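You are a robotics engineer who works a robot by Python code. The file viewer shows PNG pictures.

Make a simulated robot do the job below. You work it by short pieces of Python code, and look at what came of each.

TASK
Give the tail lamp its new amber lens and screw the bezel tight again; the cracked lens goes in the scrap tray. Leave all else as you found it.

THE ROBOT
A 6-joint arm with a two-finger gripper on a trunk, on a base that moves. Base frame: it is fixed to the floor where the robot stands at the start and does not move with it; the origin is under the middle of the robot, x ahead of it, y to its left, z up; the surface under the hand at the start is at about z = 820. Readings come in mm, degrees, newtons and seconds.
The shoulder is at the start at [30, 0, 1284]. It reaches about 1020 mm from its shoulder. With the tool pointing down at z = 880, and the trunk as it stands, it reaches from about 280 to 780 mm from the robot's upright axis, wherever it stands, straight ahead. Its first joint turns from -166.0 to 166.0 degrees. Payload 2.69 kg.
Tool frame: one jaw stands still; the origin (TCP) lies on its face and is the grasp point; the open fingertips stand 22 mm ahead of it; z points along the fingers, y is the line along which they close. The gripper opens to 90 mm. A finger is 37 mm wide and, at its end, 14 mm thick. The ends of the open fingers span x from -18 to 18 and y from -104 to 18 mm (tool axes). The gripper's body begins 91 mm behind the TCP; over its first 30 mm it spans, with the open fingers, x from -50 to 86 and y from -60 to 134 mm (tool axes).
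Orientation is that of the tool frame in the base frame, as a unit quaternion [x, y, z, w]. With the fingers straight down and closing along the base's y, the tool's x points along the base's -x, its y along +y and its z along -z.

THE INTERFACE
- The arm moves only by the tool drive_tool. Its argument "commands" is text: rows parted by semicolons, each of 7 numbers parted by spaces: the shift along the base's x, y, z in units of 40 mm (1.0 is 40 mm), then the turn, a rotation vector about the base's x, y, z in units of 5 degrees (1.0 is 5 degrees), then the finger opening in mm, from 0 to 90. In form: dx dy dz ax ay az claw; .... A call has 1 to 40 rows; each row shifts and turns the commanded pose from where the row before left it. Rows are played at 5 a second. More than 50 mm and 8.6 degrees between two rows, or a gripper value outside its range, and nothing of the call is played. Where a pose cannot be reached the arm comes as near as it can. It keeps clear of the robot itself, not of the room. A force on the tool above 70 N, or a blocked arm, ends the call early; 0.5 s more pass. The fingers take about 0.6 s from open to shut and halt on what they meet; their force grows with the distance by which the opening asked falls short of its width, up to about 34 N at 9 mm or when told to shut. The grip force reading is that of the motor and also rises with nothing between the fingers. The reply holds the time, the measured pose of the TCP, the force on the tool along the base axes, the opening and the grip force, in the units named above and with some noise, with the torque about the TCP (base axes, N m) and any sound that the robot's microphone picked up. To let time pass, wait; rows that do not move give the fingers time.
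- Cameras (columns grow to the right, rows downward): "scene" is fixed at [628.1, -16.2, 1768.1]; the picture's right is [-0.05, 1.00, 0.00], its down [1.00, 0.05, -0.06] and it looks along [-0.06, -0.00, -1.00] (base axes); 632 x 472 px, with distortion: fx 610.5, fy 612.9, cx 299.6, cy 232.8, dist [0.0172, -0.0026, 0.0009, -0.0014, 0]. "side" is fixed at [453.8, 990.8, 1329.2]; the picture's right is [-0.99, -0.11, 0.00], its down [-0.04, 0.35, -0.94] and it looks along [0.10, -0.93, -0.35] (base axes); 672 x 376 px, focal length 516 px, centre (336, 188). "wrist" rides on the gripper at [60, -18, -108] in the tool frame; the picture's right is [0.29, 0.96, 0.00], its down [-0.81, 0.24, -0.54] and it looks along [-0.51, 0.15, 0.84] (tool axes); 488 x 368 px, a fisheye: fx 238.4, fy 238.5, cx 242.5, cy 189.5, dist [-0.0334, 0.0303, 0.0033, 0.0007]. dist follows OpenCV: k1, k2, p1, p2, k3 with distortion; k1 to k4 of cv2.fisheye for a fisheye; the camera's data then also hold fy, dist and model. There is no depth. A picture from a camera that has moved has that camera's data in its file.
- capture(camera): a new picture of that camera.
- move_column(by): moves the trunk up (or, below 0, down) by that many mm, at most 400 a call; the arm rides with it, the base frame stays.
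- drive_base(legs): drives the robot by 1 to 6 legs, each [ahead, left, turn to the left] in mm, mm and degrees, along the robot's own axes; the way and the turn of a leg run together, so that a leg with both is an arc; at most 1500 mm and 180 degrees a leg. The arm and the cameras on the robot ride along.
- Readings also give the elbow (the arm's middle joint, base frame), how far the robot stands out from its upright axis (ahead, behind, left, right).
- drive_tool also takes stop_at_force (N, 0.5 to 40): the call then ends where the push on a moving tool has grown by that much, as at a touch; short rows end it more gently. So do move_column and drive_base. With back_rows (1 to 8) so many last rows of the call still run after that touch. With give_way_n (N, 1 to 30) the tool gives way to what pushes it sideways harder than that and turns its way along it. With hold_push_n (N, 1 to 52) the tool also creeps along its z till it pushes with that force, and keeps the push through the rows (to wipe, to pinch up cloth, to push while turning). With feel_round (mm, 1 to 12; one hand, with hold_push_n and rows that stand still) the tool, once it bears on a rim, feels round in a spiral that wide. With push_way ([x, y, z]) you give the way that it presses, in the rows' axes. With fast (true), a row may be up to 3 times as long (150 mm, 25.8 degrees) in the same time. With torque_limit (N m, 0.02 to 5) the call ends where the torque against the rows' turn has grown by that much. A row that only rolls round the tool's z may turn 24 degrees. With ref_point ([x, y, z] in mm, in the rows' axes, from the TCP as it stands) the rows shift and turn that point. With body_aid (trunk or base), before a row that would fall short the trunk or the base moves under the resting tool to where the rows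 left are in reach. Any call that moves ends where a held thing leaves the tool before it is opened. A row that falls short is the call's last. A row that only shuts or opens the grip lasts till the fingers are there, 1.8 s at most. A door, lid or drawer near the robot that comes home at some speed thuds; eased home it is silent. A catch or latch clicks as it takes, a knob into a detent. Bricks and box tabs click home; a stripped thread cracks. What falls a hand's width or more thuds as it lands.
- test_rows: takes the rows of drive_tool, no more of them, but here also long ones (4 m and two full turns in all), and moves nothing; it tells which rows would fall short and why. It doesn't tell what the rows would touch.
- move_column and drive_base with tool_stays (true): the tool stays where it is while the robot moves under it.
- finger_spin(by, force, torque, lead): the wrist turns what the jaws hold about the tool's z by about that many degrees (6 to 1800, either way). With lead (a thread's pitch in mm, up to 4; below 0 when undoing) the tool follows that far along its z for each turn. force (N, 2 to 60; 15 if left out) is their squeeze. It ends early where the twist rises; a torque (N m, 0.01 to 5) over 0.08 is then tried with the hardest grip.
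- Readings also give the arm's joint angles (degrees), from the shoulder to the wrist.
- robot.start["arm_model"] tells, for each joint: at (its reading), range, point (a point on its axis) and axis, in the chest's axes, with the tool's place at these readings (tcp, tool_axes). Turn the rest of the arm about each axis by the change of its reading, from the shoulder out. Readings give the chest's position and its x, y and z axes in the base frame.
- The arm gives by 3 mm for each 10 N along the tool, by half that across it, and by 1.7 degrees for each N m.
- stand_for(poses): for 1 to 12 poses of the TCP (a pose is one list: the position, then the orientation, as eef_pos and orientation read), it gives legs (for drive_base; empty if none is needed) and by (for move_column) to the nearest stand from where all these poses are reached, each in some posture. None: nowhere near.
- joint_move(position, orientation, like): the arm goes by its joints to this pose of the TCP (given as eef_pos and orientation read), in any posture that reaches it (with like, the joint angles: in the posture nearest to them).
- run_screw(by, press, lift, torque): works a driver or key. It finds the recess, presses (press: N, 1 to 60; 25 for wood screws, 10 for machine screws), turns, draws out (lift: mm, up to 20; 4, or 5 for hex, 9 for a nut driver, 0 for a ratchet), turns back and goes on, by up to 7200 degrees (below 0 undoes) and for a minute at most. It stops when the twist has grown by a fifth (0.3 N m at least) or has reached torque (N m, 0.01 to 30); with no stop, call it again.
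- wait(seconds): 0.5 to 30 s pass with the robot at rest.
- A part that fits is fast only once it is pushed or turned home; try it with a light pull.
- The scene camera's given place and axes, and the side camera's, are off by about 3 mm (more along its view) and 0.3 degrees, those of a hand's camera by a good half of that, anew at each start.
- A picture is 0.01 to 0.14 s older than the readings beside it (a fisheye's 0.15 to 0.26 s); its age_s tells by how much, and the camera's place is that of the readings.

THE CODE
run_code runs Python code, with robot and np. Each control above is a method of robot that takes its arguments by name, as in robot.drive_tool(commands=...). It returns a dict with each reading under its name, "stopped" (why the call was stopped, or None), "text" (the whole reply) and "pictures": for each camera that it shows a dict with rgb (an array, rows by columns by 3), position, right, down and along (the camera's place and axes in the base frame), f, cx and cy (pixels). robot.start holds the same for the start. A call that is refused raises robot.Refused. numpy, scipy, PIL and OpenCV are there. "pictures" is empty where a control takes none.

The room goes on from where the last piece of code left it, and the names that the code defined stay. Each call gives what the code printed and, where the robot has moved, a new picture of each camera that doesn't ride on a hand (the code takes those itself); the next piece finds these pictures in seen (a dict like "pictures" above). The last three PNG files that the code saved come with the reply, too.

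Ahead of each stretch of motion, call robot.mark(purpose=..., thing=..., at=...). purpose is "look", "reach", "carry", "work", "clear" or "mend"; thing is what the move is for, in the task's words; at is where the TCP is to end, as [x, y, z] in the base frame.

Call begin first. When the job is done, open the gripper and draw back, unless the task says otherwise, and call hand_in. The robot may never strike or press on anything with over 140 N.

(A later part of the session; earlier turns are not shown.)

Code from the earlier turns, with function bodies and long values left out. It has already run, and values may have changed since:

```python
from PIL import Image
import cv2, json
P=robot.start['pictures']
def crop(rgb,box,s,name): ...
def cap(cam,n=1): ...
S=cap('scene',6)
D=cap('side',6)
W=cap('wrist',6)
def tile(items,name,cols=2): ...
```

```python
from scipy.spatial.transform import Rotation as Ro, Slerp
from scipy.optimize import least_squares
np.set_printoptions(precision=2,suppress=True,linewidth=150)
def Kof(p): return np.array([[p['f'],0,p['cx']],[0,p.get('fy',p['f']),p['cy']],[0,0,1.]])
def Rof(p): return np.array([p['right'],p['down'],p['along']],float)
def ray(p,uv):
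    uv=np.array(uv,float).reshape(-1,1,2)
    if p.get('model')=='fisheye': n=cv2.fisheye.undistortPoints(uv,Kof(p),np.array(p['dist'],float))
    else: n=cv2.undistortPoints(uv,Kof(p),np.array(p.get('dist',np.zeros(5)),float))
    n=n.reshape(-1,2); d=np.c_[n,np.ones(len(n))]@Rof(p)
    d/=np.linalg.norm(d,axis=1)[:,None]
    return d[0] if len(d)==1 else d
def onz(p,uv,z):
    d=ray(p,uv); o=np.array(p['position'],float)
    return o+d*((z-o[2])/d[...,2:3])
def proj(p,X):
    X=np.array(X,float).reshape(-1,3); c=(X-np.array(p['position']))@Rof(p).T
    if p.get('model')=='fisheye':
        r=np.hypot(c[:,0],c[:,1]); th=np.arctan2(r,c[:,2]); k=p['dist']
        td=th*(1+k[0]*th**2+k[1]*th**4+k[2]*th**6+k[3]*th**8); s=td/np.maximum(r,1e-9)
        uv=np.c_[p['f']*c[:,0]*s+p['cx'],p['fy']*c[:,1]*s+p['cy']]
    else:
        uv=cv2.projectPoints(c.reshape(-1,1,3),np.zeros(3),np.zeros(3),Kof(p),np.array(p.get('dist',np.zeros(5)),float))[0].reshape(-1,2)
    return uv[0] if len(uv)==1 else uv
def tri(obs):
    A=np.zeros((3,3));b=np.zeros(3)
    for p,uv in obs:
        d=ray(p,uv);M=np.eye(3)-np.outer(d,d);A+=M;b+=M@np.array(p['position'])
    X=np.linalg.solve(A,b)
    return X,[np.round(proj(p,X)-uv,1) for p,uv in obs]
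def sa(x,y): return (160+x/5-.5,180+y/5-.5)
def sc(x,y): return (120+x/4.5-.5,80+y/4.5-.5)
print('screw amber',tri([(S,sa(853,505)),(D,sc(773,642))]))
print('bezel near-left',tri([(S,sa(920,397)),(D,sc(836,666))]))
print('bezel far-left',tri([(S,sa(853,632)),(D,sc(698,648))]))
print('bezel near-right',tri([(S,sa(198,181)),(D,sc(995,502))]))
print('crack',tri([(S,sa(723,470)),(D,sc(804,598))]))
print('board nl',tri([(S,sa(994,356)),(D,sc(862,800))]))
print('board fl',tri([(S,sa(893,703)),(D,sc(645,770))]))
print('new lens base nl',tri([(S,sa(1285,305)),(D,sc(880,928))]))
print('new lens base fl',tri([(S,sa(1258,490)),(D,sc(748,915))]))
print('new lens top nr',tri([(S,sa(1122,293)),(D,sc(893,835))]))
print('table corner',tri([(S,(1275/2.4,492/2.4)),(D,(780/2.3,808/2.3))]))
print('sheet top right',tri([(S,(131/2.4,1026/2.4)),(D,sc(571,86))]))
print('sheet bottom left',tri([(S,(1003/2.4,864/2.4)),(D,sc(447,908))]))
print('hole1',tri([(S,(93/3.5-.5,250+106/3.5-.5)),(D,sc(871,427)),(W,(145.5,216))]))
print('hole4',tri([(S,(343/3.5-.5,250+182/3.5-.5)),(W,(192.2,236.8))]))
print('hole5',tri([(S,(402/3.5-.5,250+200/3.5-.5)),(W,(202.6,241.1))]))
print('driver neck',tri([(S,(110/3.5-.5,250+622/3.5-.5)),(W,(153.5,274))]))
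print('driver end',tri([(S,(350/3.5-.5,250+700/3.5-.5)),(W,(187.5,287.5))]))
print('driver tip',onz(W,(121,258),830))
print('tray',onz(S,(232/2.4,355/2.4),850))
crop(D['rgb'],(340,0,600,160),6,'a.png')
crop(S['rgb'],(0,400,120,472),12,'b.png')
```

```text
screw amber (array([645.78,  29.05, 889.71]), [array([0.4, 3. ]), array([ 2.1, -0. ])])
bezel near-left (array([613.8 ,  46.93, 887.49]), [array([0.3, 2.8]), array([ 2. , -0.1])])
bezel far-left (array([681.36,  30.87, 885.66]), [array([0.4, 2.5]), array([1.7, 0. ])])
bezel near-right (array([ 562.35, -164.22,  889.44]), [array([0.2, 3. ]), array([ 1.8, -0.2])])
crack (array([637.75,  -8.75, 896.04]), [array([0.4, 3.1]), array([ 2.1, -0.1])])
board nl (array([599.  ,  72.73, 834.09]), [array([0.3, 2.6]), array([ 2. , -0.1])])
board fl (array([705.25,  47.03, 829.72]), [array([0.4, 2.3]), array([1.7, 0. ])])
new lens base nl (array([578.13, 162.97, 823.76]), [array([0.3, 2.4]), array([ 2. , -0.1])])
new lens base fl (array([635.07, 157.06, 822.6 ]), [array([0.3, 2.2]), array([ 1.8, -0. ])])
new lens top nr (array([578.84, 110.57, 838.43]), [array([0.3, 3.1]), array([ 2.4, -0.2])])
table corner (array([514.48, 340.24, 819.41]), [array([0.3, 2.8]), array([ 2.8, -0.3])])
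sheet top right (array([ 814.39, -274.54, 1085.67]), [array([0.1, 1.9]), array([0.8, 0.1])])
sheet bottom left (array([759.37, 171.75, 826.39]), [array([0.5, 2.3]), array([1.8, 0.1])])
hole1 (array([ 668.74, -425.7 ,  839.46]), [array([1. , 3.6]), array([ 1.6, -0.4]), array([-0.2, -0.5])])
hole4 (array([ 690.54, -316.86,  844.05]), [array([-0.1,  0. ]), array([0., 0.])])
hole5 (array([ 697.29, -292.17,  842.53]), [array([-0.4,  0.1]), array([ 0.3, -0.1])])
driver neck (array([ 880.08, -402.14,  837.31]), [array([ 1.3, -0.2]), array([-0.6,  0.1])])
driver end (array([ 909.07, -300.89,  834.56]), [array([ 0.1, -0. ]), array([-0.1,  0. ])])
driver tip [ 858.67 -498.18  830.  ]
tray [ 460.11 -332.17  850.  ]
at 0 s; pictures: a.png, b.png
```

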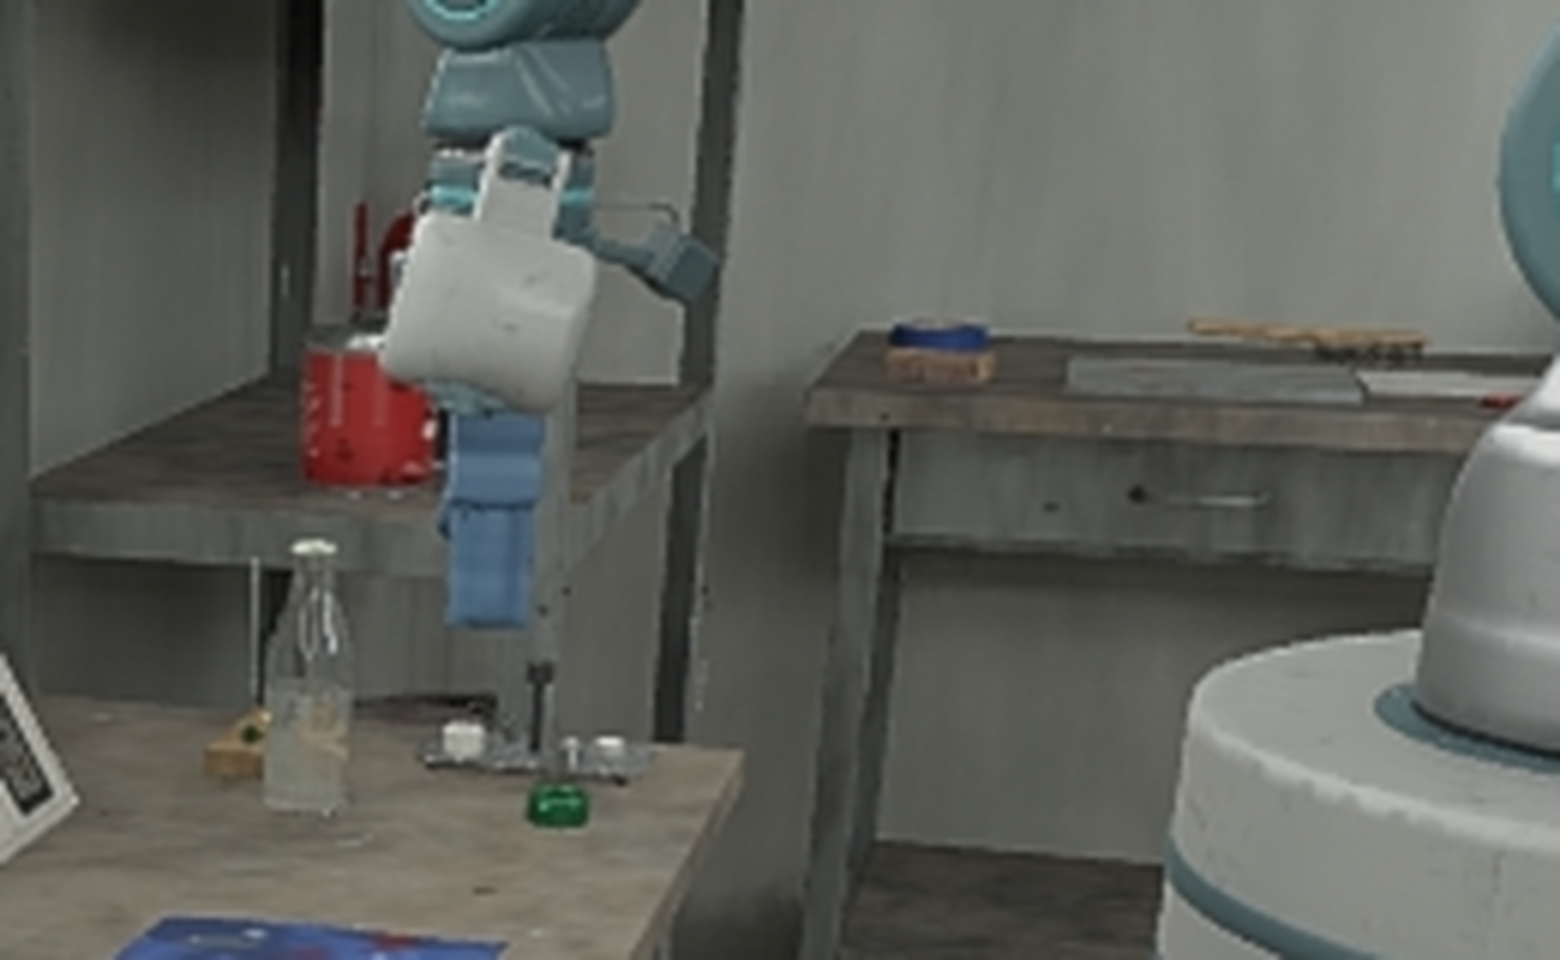

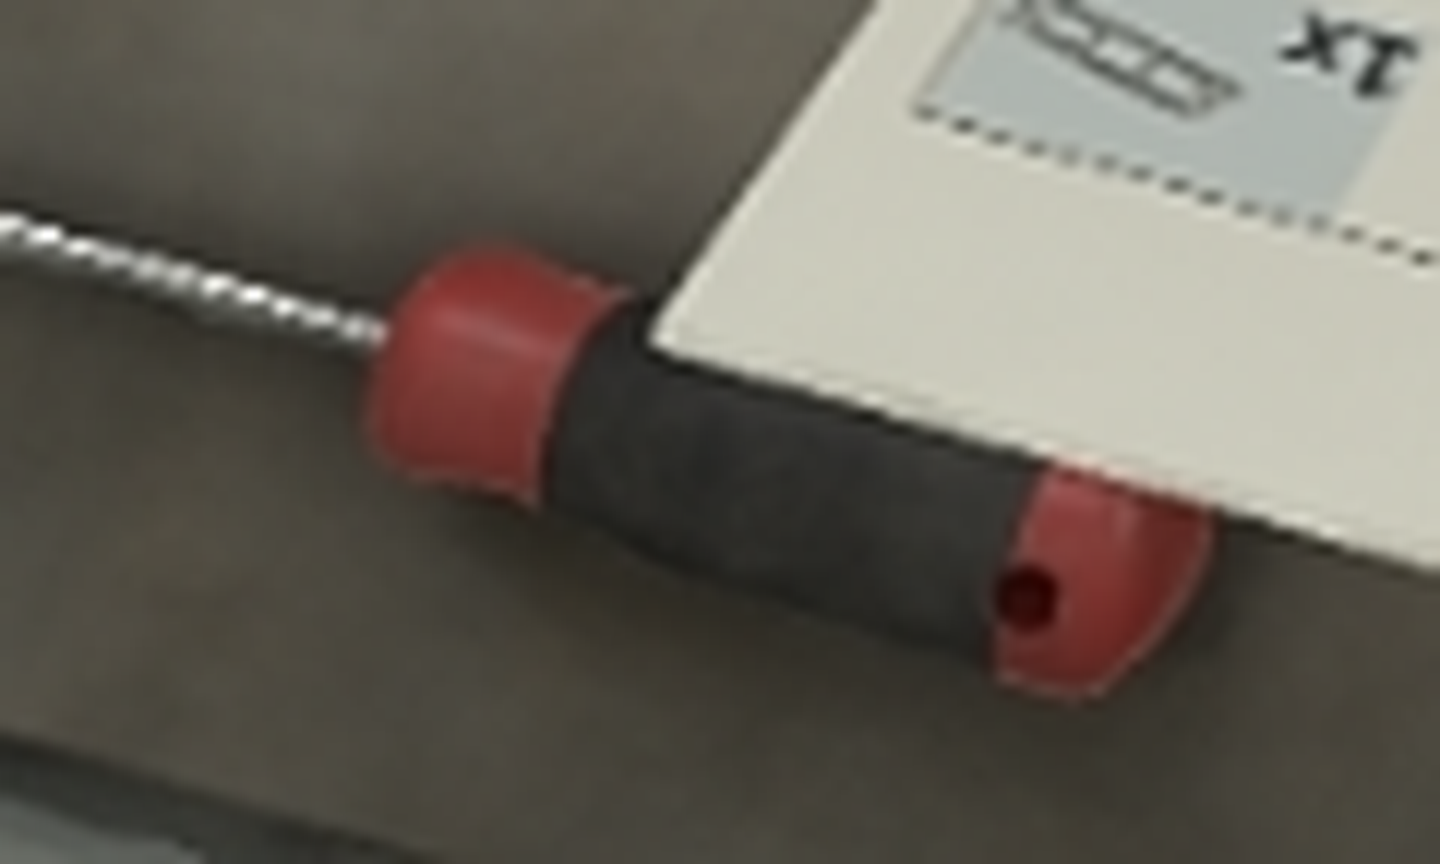

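```python
R0=Ro.from_quat([0,1,0,0])
def Ry(yaw): return Ro.from_euler('z',yaw,degrees=True)*R0
st={'p':np.array(robot.start['eef_pos']),'R':Ro.from_quat(robot.start['orientation']),'g':90.}
last=robot.start
def show(r):
    global last; last=r
    R=Ro.from_quat(r['orientation'])
    print('t',r['t'],'pos',r['eef_pos'],'rot',np.round((R*R0.inv()).as_euler('zyx',degrees=True),1),'F',r['contact_force'],'T',r['ft_torque'],'w',r['gripper_width'],'gf',r['finger_force'],'J',r['joint angles'],'stop',r['stopped'])
    known=('t:','eef_pos','orientation','contact_force','ft_torque','gripper_width','finger_force','joint angles','elbow','trunk travel','robot x','stands out','chest')
    ex=[l for l in r['text'].split('\n') if not l.startswith(known)]
    if ex: print('   >>',' | '.join(ex))
def sync(r=None):
    r=r or last
    st['p']=np.array(r['eef_pos'],float); st['R']=Ro.from_quat(r['orientation'])
def plan(wps,v=36.,w=7.,blend=25.,ease=True,minrows=1):
    # wps: list of (pos,R,grip); gives rows along a path with rounded corners and eased ends
    Ps=[st['p']];Rs=[st['R']];Gs=[st['g']]
    for p,R,g in wps:
        Ps.append(Ps[-1] if p is None else np.array(p,float));Rs.append(Rs[-1] if R is None else R);Gs.append(Gs[-1] if g is None else g)
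    T=[0]
    for i in range(1,len(Ps)):
        T.append(T[-1]+max(np.linalg.norm(Ps[i]-Ps[i-1])/v,np.degrees((Rs[i]*Rs[i-1].inv()).magnitude())/w,1e-3))
    T=np.array(T);Ps=np.array(Ps);sl=Slerp(T,Ro.concatenate(Rs))
    n=max(minrows,int(np.ceil(T[-1]+(2 if ease and T[-1]>1 else 0))))
    wt=np.ones(n)
    if ease and n>=4: wt[0]=wt[-1]=.35; wt[1]=wt[-2]=.75
    elif ease and n==3: wt[0]=wt[-1]=.6
    ts=np.clip(np.cumsum(wt)/wt.sum()*T[-1],0,T[-1])
    def pos(t):
        h=min(blend/v,t,T[-1]-t)
        tt=np.linspace(t-h,t+h,11)
        return np.array([np.interp(tt,T,Ps[:,k]).mean() for k in range(3)])
    rows=[];p0=st['p'];r0=st['R']
    for t in ts:
        p=pos(t);r=sl(t)
        rows.append(list((p-p0)/40)+list((r*r0.inv()).as_rotvec(degrees=True)/5)+[float(np.interp(t,T,Gs))]);p0=p;r0=r
    return rows,(Ps[-1],Rs[-1],Gs[-1])
def txt(rows): return '; '.join(' '.join('%.4f'%x for x in r) for r in rows)
def go(wps,v=36.,w=7.,blend=25.,hold=0,quiet=False,ease=True,minrows=1,**kw):
    global last
    rows,end=plan(wps,v,w,blend,ease,minrows)
    rows+=[[0]*6+[end[2]]]*hold
    while rows:
        r=robot.drive_tool(commands=txt(rows[:40]),**kw); g=rows[:40][-1][-1]; rows=rows[40:]
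        if r['stopped']: break
    last=r
    if r['stopped']: sync(r); st['g']=g
    else: st['p'],st['R'],st['g']=end
    if not quiet or r['stopped']: show(r)
    return r
u=np.array([.237,.9716,0]);v_=np.array([.9716,-.237,0]);Z=np.array([0,0,1.])
sW=onz(S,sa(191,309),890); sA=onz(S,sa(853,505),890); print(sW,sA,np.linalg.norm(sW-sA))
print('sheet bottom right',onz(S,(365/2.4,683/2.4),824))
tg=sW+u*18+Z*55
robot.mark(purpose='look',thing='bezel screw at the white end',at=list(tg))
r=go([(tg+Z*50,Ry(-13.7),60),(tg,None,None)])
print(r['pictures'].keys())
W1=cap('wrist',6)
crop(W1['rgb'],(0,0,488,368),3,'a.png')
c=proj(W1,sW);print(c)
crop(W1['rgb'],(int(c[0])-50,int(c[1])-40,int(c[0])+50,int(c[1])+40),14,'b.png')
```

```text
[ 594.98 -164.59  890.  ] [641.59  28.23 890.  ] 198.3735507542657
sheet bottom right [ 662.19 -241.7   824.  ]
t 3.8 pos [597.8, -145.8, 946.1] rot [-13.8   0.   -0.1] F [0.2, 0.1, -0.6] T [0.0, 0.02, 0.01] w 58.7 gf 0.0 J [14.4, 54.6, 0.0, 94.1, -0.2, 31.1, -0.4] stop None
   >> joints allow a turn about the tool's z of: [170.0, -170.0]
dict_keys([])
[218.11 135.9 ]
at 4 s; pictures: scene, side, a.png, b.png
```

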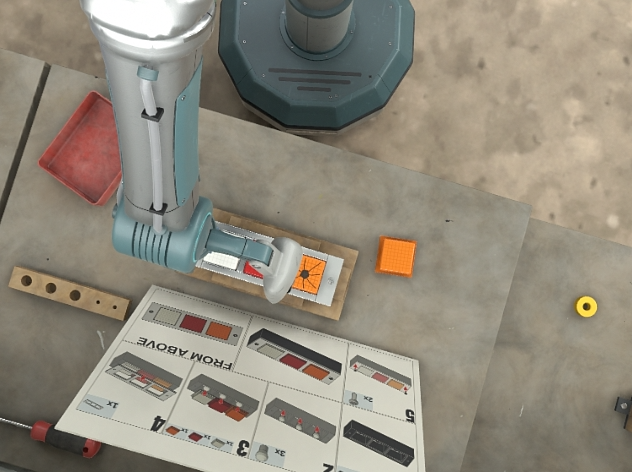

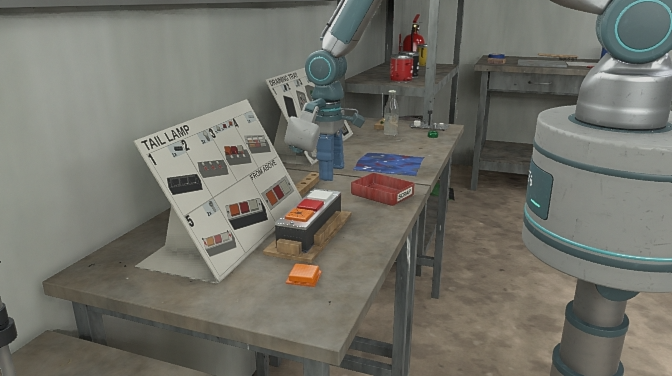

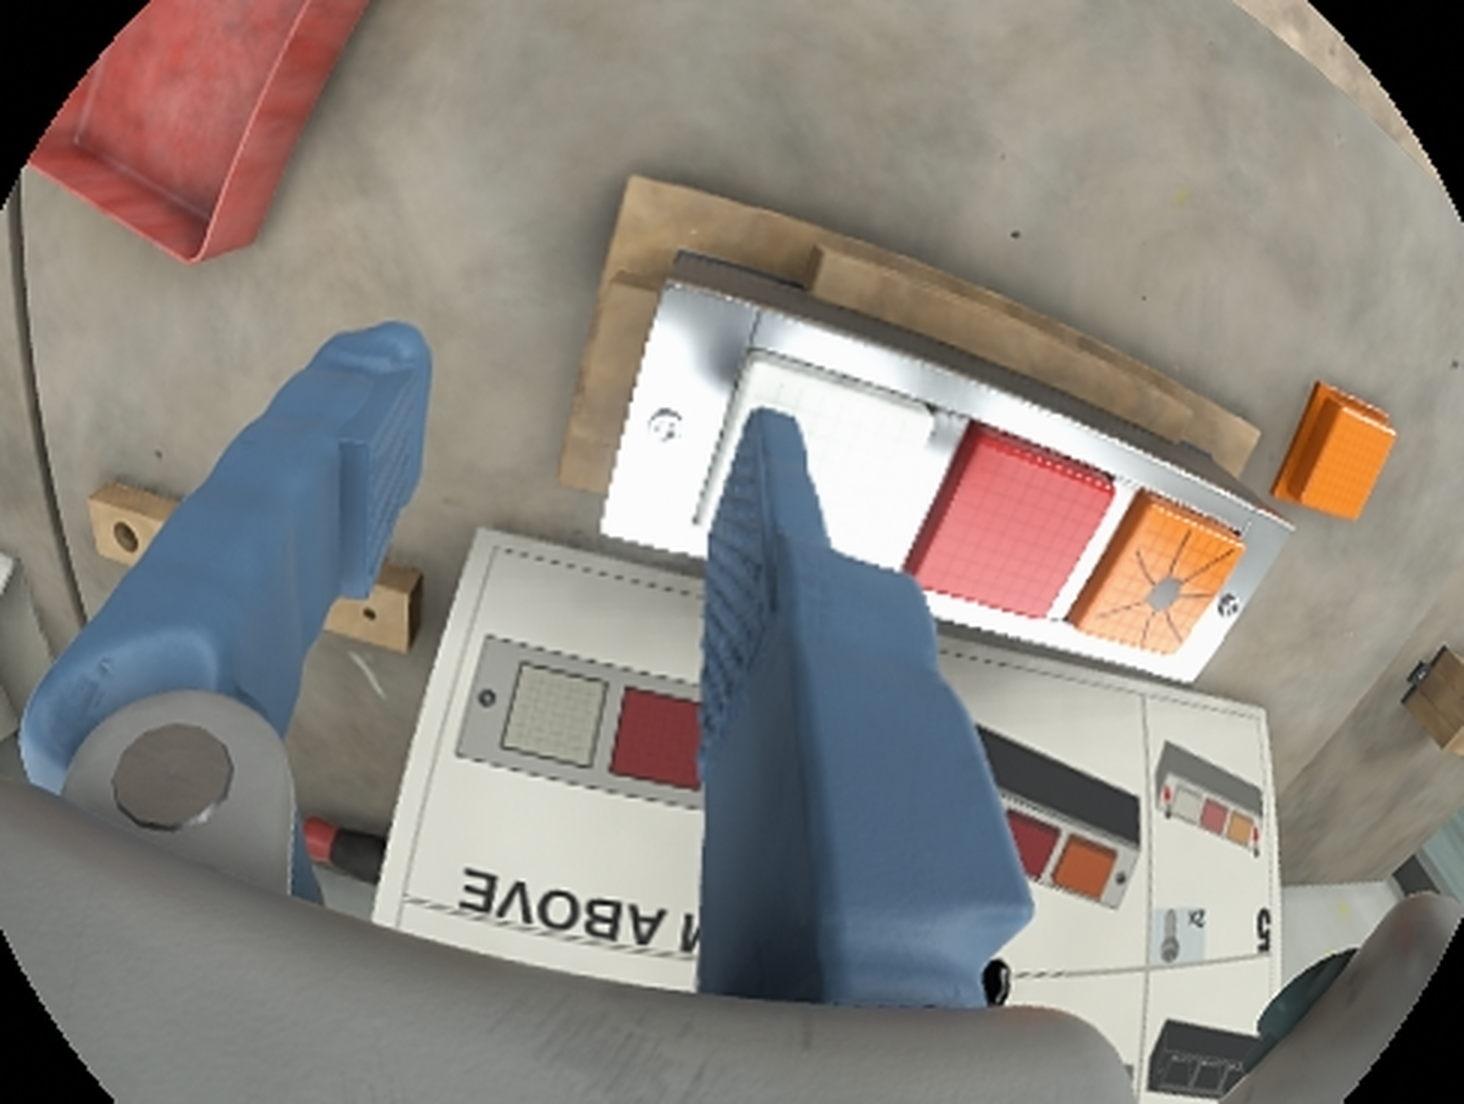

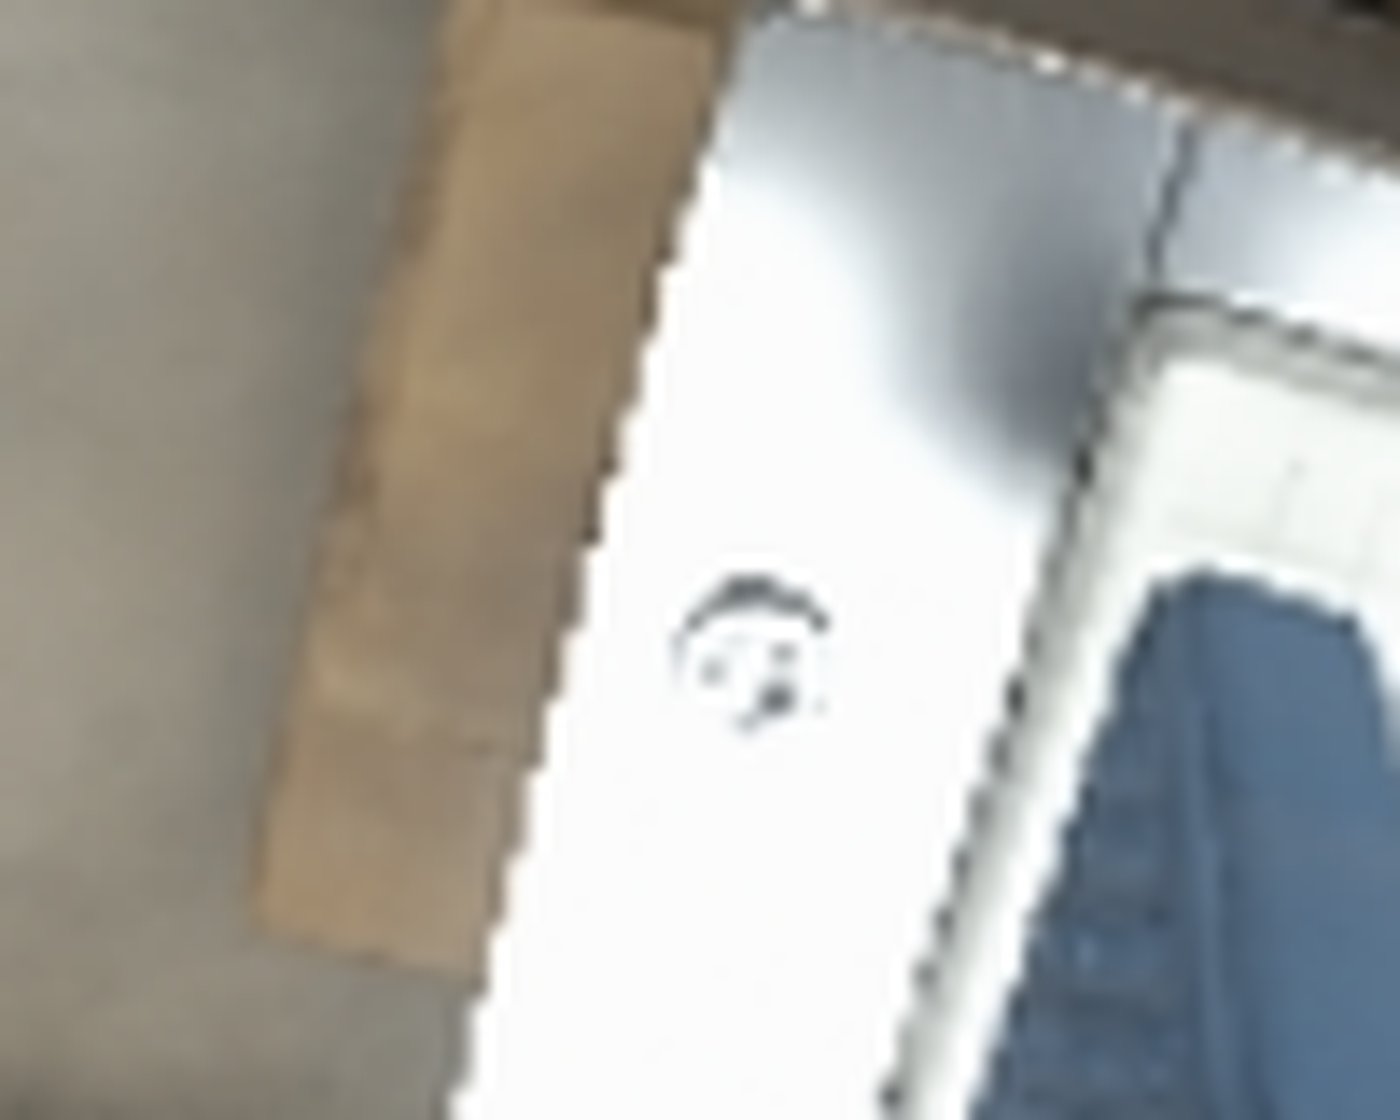

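```python
print('ring',tri([(S,(586,306)),(W,(415,246.5))]))
print('tab',tri([(S,(623,405)),(W,(399,273))]))
print('screw W',tri([(S,sa(191,309)),(W1,(168+755/14-.5,95+675/14-.5))]))
def view(p,target,fov,size=900,up=(0,0,1),name=None,interp=cv2.INTER_CUBIC):
    o=np.array(p['position']);a=np.array(target,float)-o;a/=np.linalg.norm(a)
    r=np.cross(a,up);r/=np.linalg.norm(r);d=np.cross(a,r);f=size/2/np.tan(np.radians(fov/2))
    xx,yy=np.meshgrid(np.arange(size)-size/2,np.arange(size)-size/2)
    X=o+100*(a+xx[...,None]/f*r+yy[...,None]/f*d)
    uv=proj(p,X.reshape(-1,3)).reshape(size,size,2).astype(np.float32)
    im=cv2.remap(p['rgb'],uv[...,0],uv[...,1],interp)
    if name: Image.fromarray(im).save(name)
    return dict(rgb=im,position=o,right=r,down=d,along=a,f=f,cx=size/2,cy=size/2)
V=view(W,(780,700,780),45,1200,name='a.png')
crop(W1['rgb'],(370,280,430,340),16,'b.png')
crop(D['rgb'],(0,250,200,376),6,'c.png')
```

```text
ring (array([667.89, 467.51, 730.  ]), [array([-1.3,  1.7]), array([ 0.8, -0.4])])
tab (array([830.96, 538.27, 716.65]), [array([-1.6,  1.9]), array([ 0.9, -0.4])])
screw W (array([ 595.34, -161.7 ,  903.14]), [array([ 0.4, -0.1]), array([-1. ,  0.2])])
at 4 s; pictures: a.png, b.png, c.png
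```

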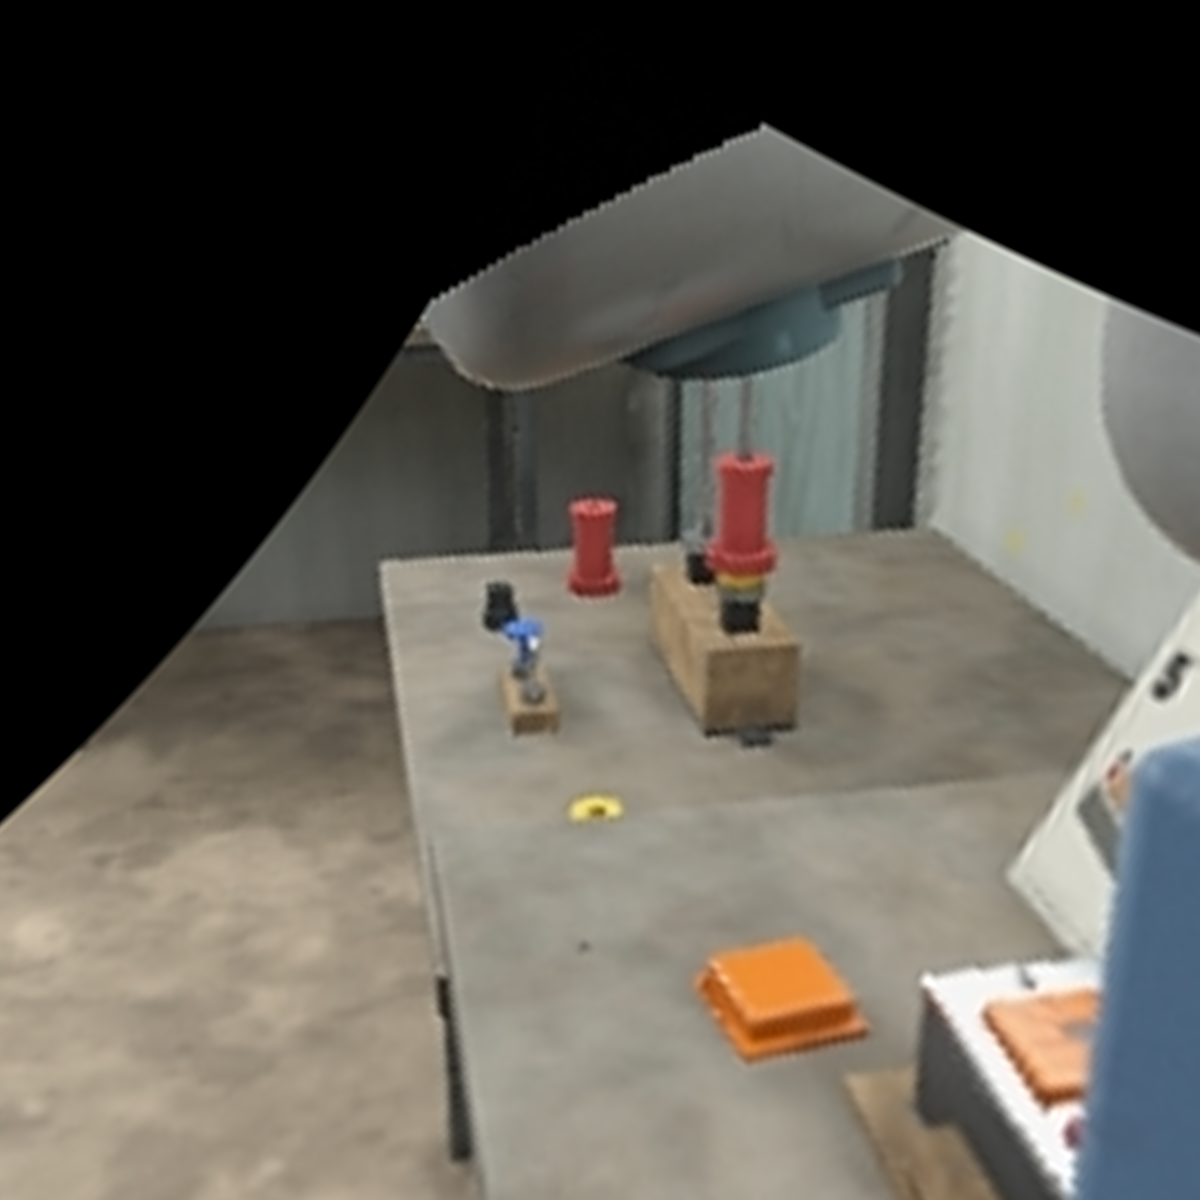

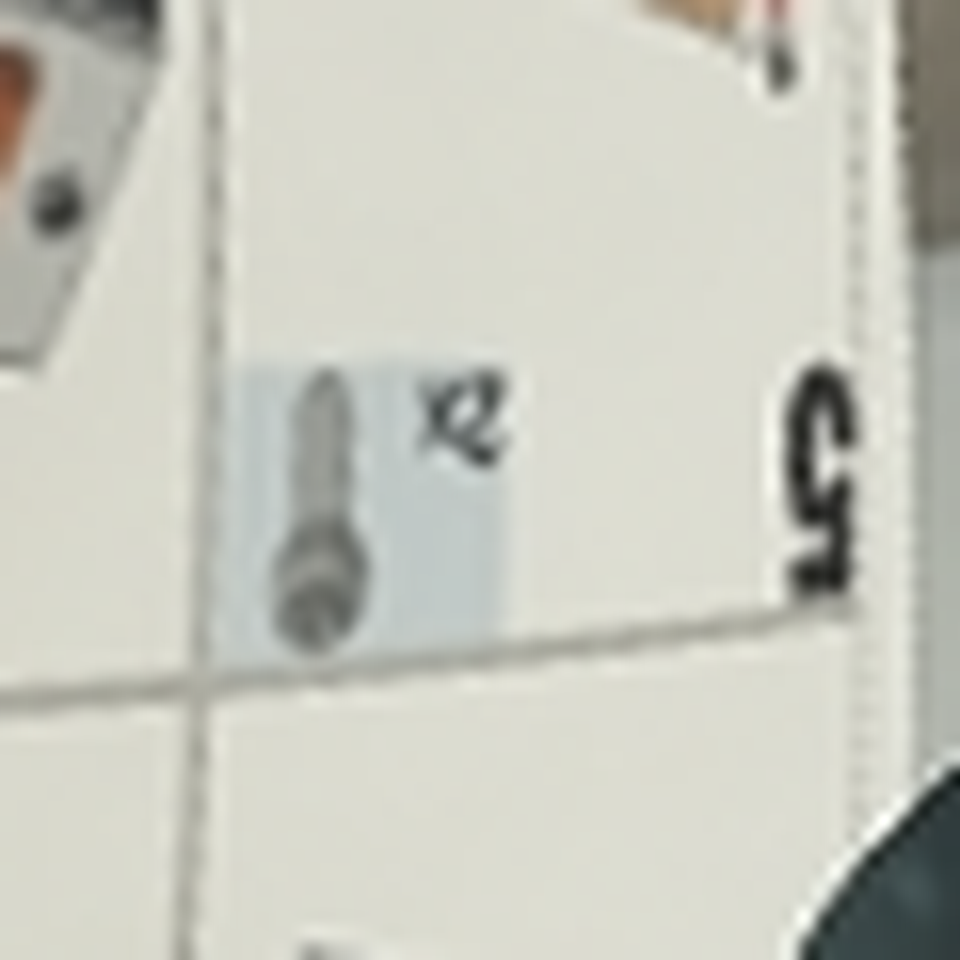

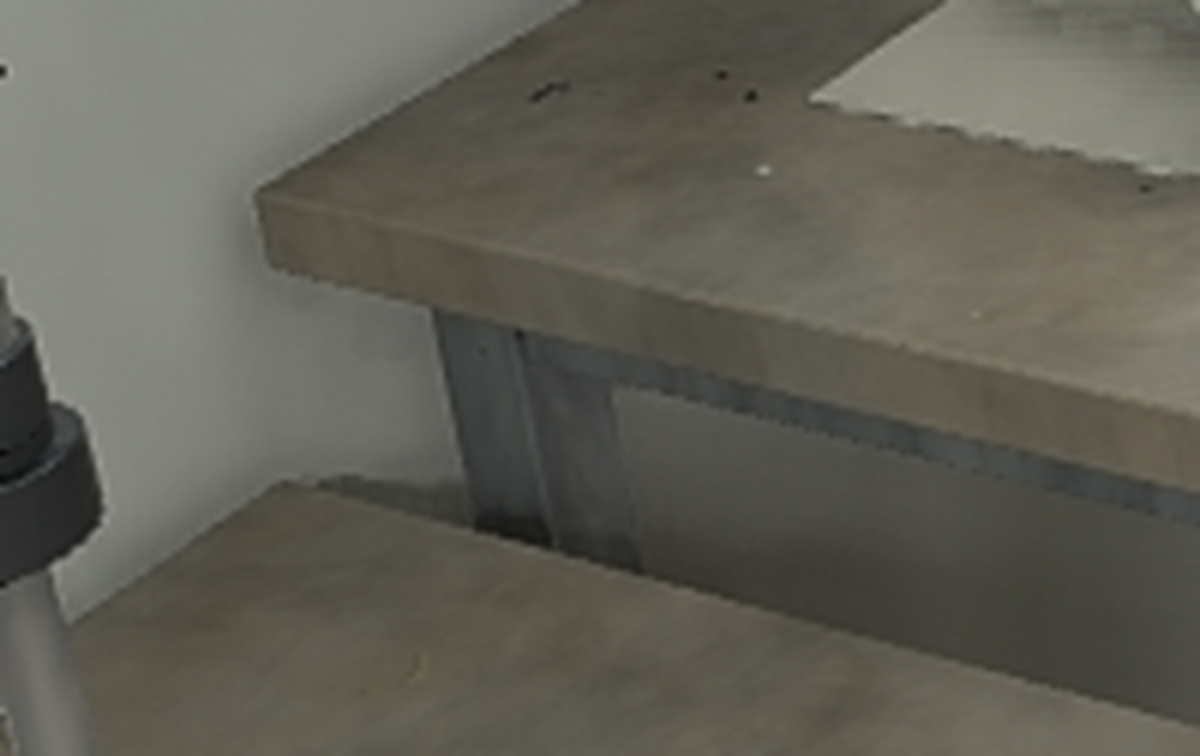

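```python
a=onz(S,(125/2.4-.5,155/2.4-.5),820);b=onz(S,(1275/2.4-.5,492/2.4-.5),820);print(a,b,np.degrees(np.arctan2(*(b-a)[:2])))
def uv(X): X=np.array(X); return np.round([X@u,X@v_,X[2]],1)
def xyz(U,V,z): return u*U+v_*V+Z*z
print('front',uv(a),uv(b))
print('back edge scene',uv(onz(S,(0,461),820)),uv(onz(S,(35,471),820)))
print('back edge wrist',uv(onz(W,(106,261.5),820)),uv(onz(W,(206,301),820)))
print('back corner side',uv(onz(D,(42.5,281.5),820)))
print('foot corner',uv(onz(W,(197,275.5),821)),uv(onz(D,(134.5,266),821)))
print('sheet',uv([662.19,-241.7,824]),uv([814.39,-274.54,1085.67]),uv([759.37,171.75,826.39]))
print('driver',uv([880.08,-402.14,837.31]),uv([909.07,-300.89,834.56]),uv(onz(W,(121,258),835)))
print('screws',uv(sW),uv(sA))
Rp=Ry(-13.7+90)
print(Rp.as_matrix().T)
for tilt in (0,10,20):
    Rt=Ro.from_rotvec(-u*tilt,degrees=True)*Rp
    print(tilt,Rt.as_matrix()[:,2],robot.stand_for(poses=[list(xyz(-140,935,845))+list(Rt.as_quat())])['text'])
D1=cap('side',6);S1=cap('scene',6)
crop(D1['rgb'],(250,0,420,200),6,'a.png')
crop(S1['rgb'],(90,170,330,330),6,'b.png')
crop(D1['rgb'],(0,0,340,120),4,'c.png')
```

```text
[ 325.7  -421.88  820.  ] [509.52 338.68 820.  ] 13.587512351136455
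front [-332.7  416.4  820. ] [449.8 414.8 820. ]
back edge scene [-218.5 1017.7  820. ] [-163.5 1017.   820. ]
back edge wrist [-323.9 1020.9  820. ] [   7.2 1016.9  820. ]
back corner side [ 452.8 1021.6  820. ]
foot corner [-71. 901. 821.] [345.9 896.8 821. ]
sheet [-77.9 700.7 824. ] [ -73.7  856.3 1085.7] [346.8 697.1 826.4]
driver [-182.1  950.4  837.3] [-76.9 954.6 834.6] [-279.9  944.9  835. ]
screws [-18.9 617.1 890. ] [179.5 616.7 890. ]
[[-0.24 -0.97 -0.  ]
 [-0.97  0.24  0.  ]
 [ 0.    0.   -1.  ]]
0 [ 0.  0. -1.] legs: [[300.0, -75.0, 0.0]]
by: 0.0
10 [ 0.17 -0.04 -0.98] legs: [[300.0, -75.0, 0.0]]
by: 0.0
20 [ 0.33 -0.08 -0.94] legs: [[300.0, 0.0, 0.0]]
by: 0.0
at 4 s; pictures: scene, side, a.png, b.png, c.png
```

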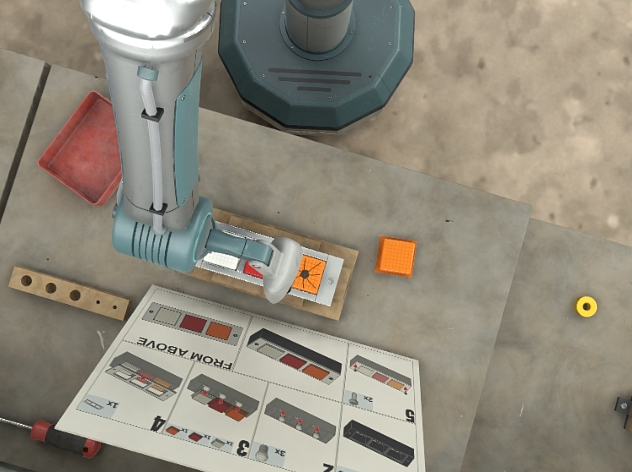

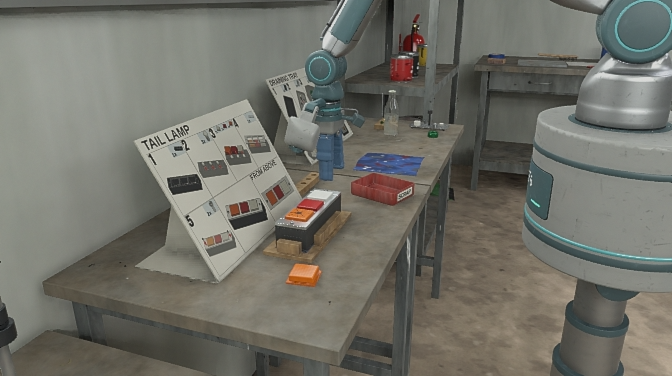

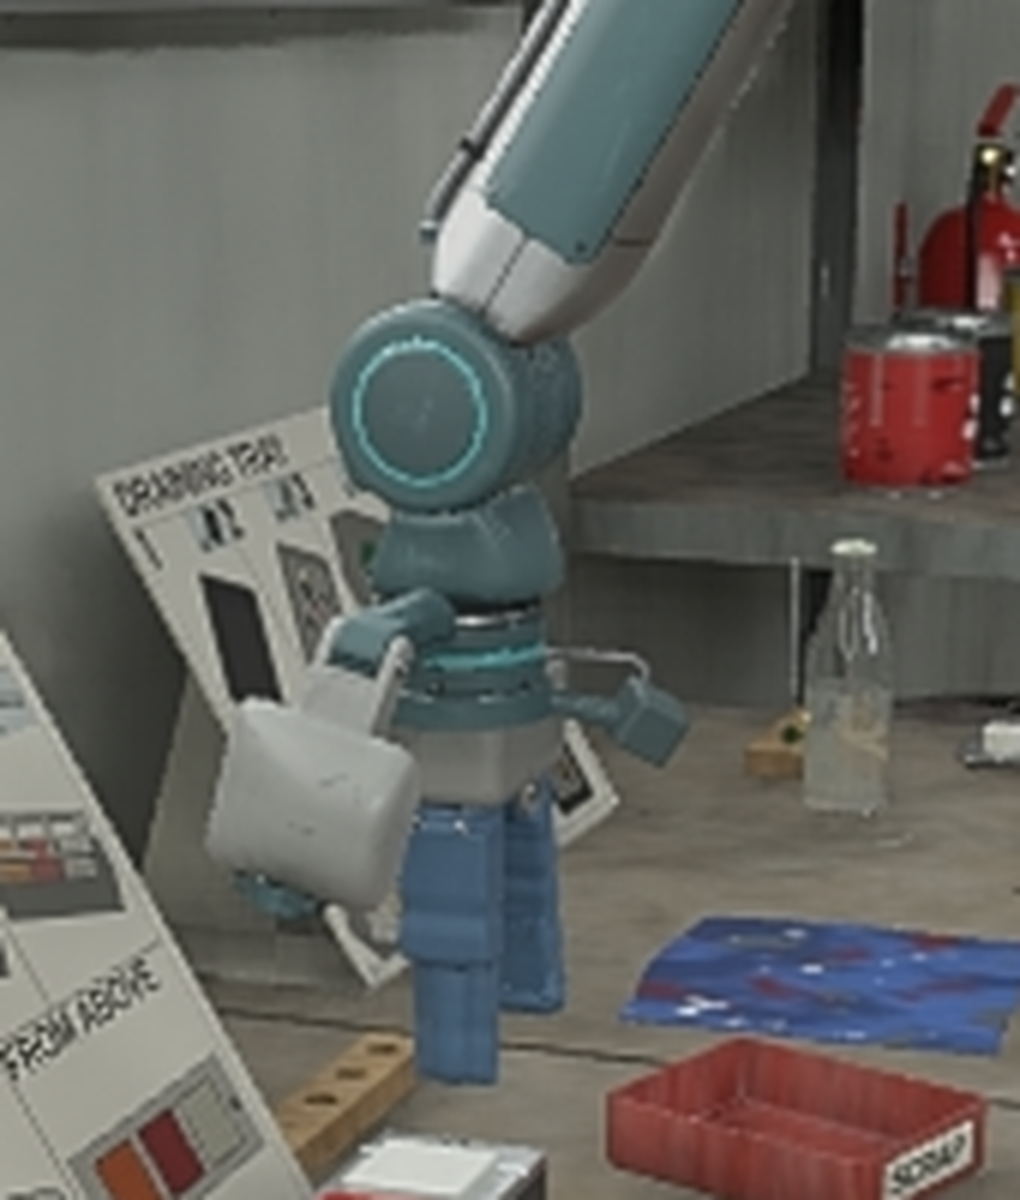

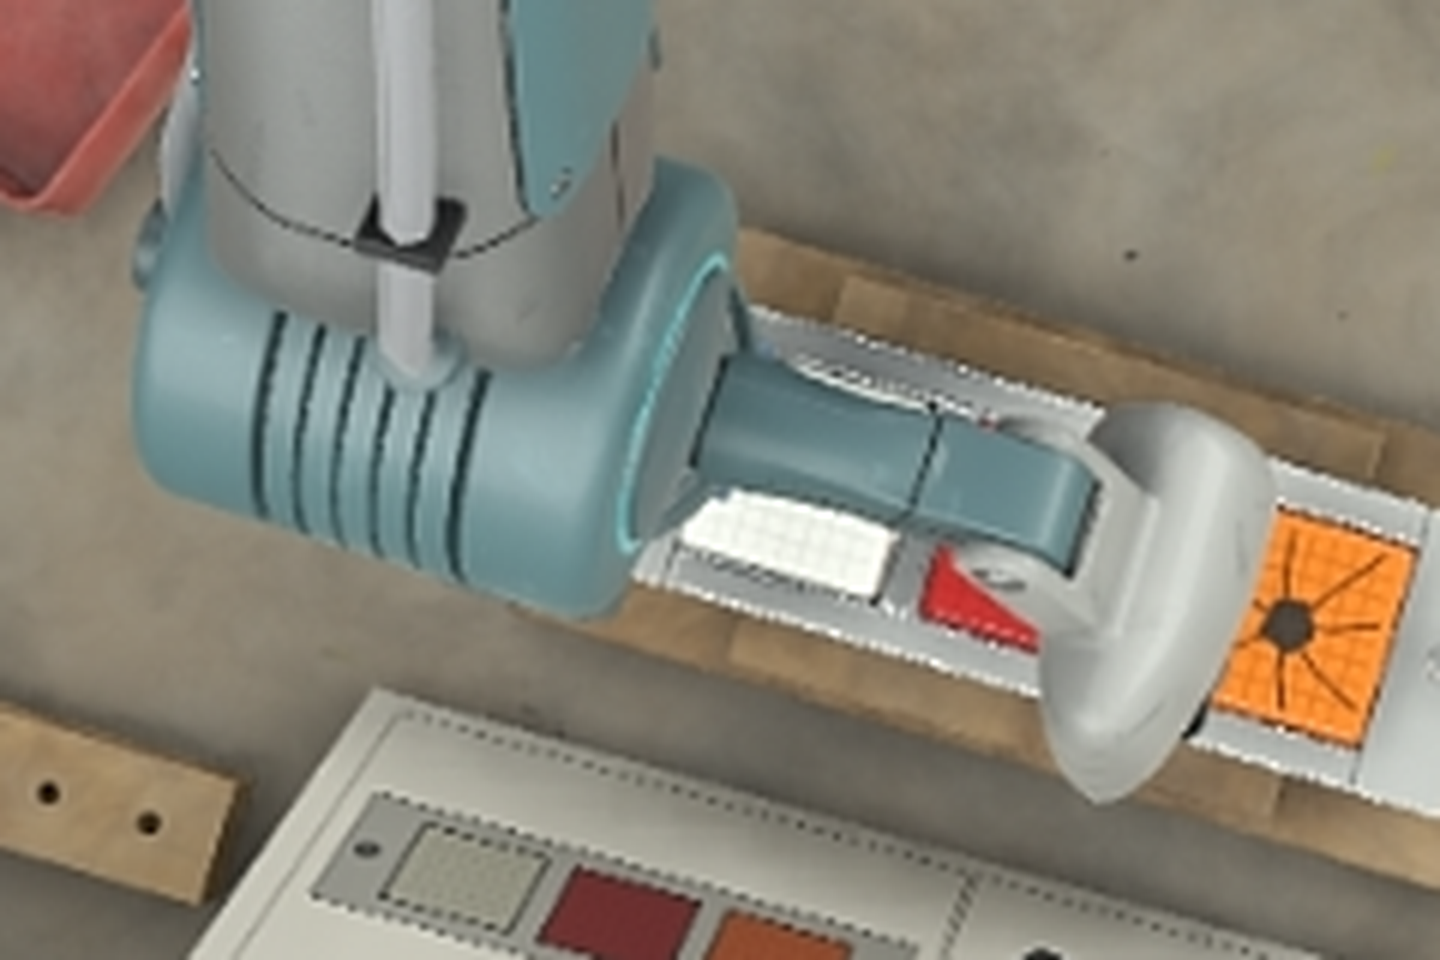

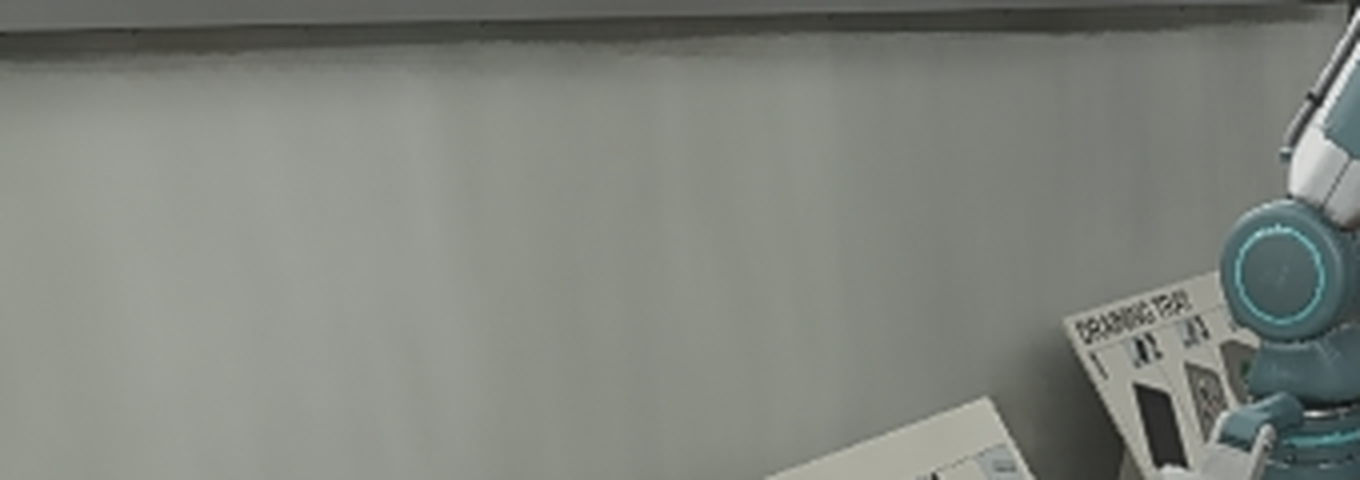

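```python
print('leg right foot',uv(onz(D,(1000/2.3,684/2.3),0)))
print('feet in wrist',uv(onz(W,(660/3,196/3),0)),uv(onz(W,(610/3,163/3),0)),uv(onz(W,(995/3,398/3),0)))
crop(D['rgb'],(340,170,560,376),5,'a.png')
am=robot.start['arm_model']
def fk(q):
    R=np.eye(3);t=np.zeros(3);pts=[]
    for i in range(7):
        p=np.array(am['point'][i]);a=np.array(am['axis'][i],float)
        pts.append(R@p+t)
        if np.linalg.norm(a)<.5: continue
        Ri=Ro.from_rotvec(a/np.linalg.norm(a)*(q[i]-am['at'][i]),degrees=True).as_matrix()
        t=R@(p-Ri@p)+t;R=R@Ri
    return R@np.array(am['tcp'])+t,R@np.array(am['tool_axes']).T,pts
def ik(p,R,chest,q0):
    idx=[0,1,3,4,5,6]
    def f(x):
        q=np.zeros(7);q[idx]=x;pp,RR,_=fk(q)
        return np.r_[(pp+chest-p)/100,Ro.from_matrix(RR@R.as_matrix().T).as_rotvec()]
    s=least_squares(f,np.array(q0,float)[idx]);q=np.zeros(7);q[idx]=s.x
    return q,np.linalg.norm(s.fun)
print(fk(last['joint angles'])[0]+last['chest position'],last['eef_pos'])
def Rax(x,z):
    z=np.array(z,float);z/=np.linalg.norm(z);x=np.array(x,float);x-=z*(x@z);x/=np.linalg.norm(x)
    return Ro.from_matrix(np.c_[x,np.cross(z,x),z])
for bu,bv in((-60,190),(-40,200),(-60,170)):
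    ch=xyz(bu,bv,1284)
    print(bu,bv,ch)
    print(' pick',ik(xyz(-140,935,845),Rp,ch,[14,55,0,94,0,31,-90]))
    print(' lay',ik(xyz(370,435,845),Ry(166.3),ch,[-40,55,0,94,0,31,-120]))
    print(' behind',ik(xyz(350,400,838),Rax(Z,v_),ch,[-80,80,0,80,-90,90,0]))
    print(' behind',ik(xyz(350,400,838),Rax(Z,v_),ch,[-80,80,0,80,90,90,0]))
    print(' screw',ik(xyz(-19,617,1075),Ry(-13.7),ch,[14,55,0,94,0,31,0]))
```

```text
leg right foot [-1057.6   480.2     0. ]
feet in wrist [-298.6  485.2    0. ] [-399.1  473.6    0. ] [399.3 475.1   0. ]
[ 596.38 -144.37  951.1 ] [597.8, -145.8, 946.1]
-60 190 [ 170.38 -103.33 1284.  ]
 pick (array([ 20.7 ,  84.43,   0.  ,  44.36,   0.05,  51.37, -97.03]), np.float64(4.889666051783727e-12))
 lay (array([ -48.9 ,   61.18,    0.  ,  109.32,    0.91,    9.52, -118.29]), np.float64(2.3185831587042924e-10))
 behind (array([-84.06,  94.28,   0.  ,  91.07, -82.28,  89.14,   5.36]), np.float64(2.0274570679988647e-09))
 behind (array([-84.06, 169.98,   0.  , -67.87, -88.22,  97.57, -77.72]), np.float64(1.1448811976984076e-07))
 screw (array([  9.07,  25.24,   0.  , 129.81,   0.15,  25.1 ,   4.49]), np.float64(1.605665695222356e-08))
-40 200 [ 184.84  -86.26 1284.  ]
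 pick (array([ 22.39,  82.94,   0.  ,  47.78,   0.04,  49.44, -98.71]), np.float64(4.567337462373556e-13))
 lay (array([ -48.86,   60.41,    0.  ,  113.25,    1.35,    6.36, -118.79]), np.float64(4.542591566575712e-09))
 behind (array([-85.93,  94.31,   0.  ,  93.81, -80.48,  88.51,   8.07]), np.float64(8.313554655956639e-09))
 behind (array([-85.93,  94.31,   0.  ,  93.81, -80.48,  88.51,   8.07]), np.float64(6.103949882740752e-13))
 screw (array([ 11.87,  24.33,   0.  , 131.69,   0.14,  24.13,   1.7 ]), np.float64(1.9728306491879194e-08))
-60 170 [ 150.95  -98.59 1284.  ]
 pick (array([ 20.52,  89.86,   0.  ,  32.2 ,   0.04,  58.1 , -96.84]), np.float64(4.377679931627604e-08))
 lay (array([ -46.8 ,   61.56,    0.  ,  107.6 ,    0.79,   10.87, -120.28]), np.float64(6.070180319055957e-11))
 behind (array([-81.25,  94.29,   0.  ,  91.4 , -85.08,  89.37,   5.72]), np.float64(1.857316903868748e-09))
 behind (array([-81.25,  94.29,   0.  ,  91.4 , -85.08,  89.37,   5.72]), np.float64(1.2747374895811955e-11))
 screw (array([  9.29,  26.9 ,   0.  , 126.38,   0.14,  26.87,   4.28]), np.float64(5.486270715180918e-09))
at 4 s; pictures: a.png
```

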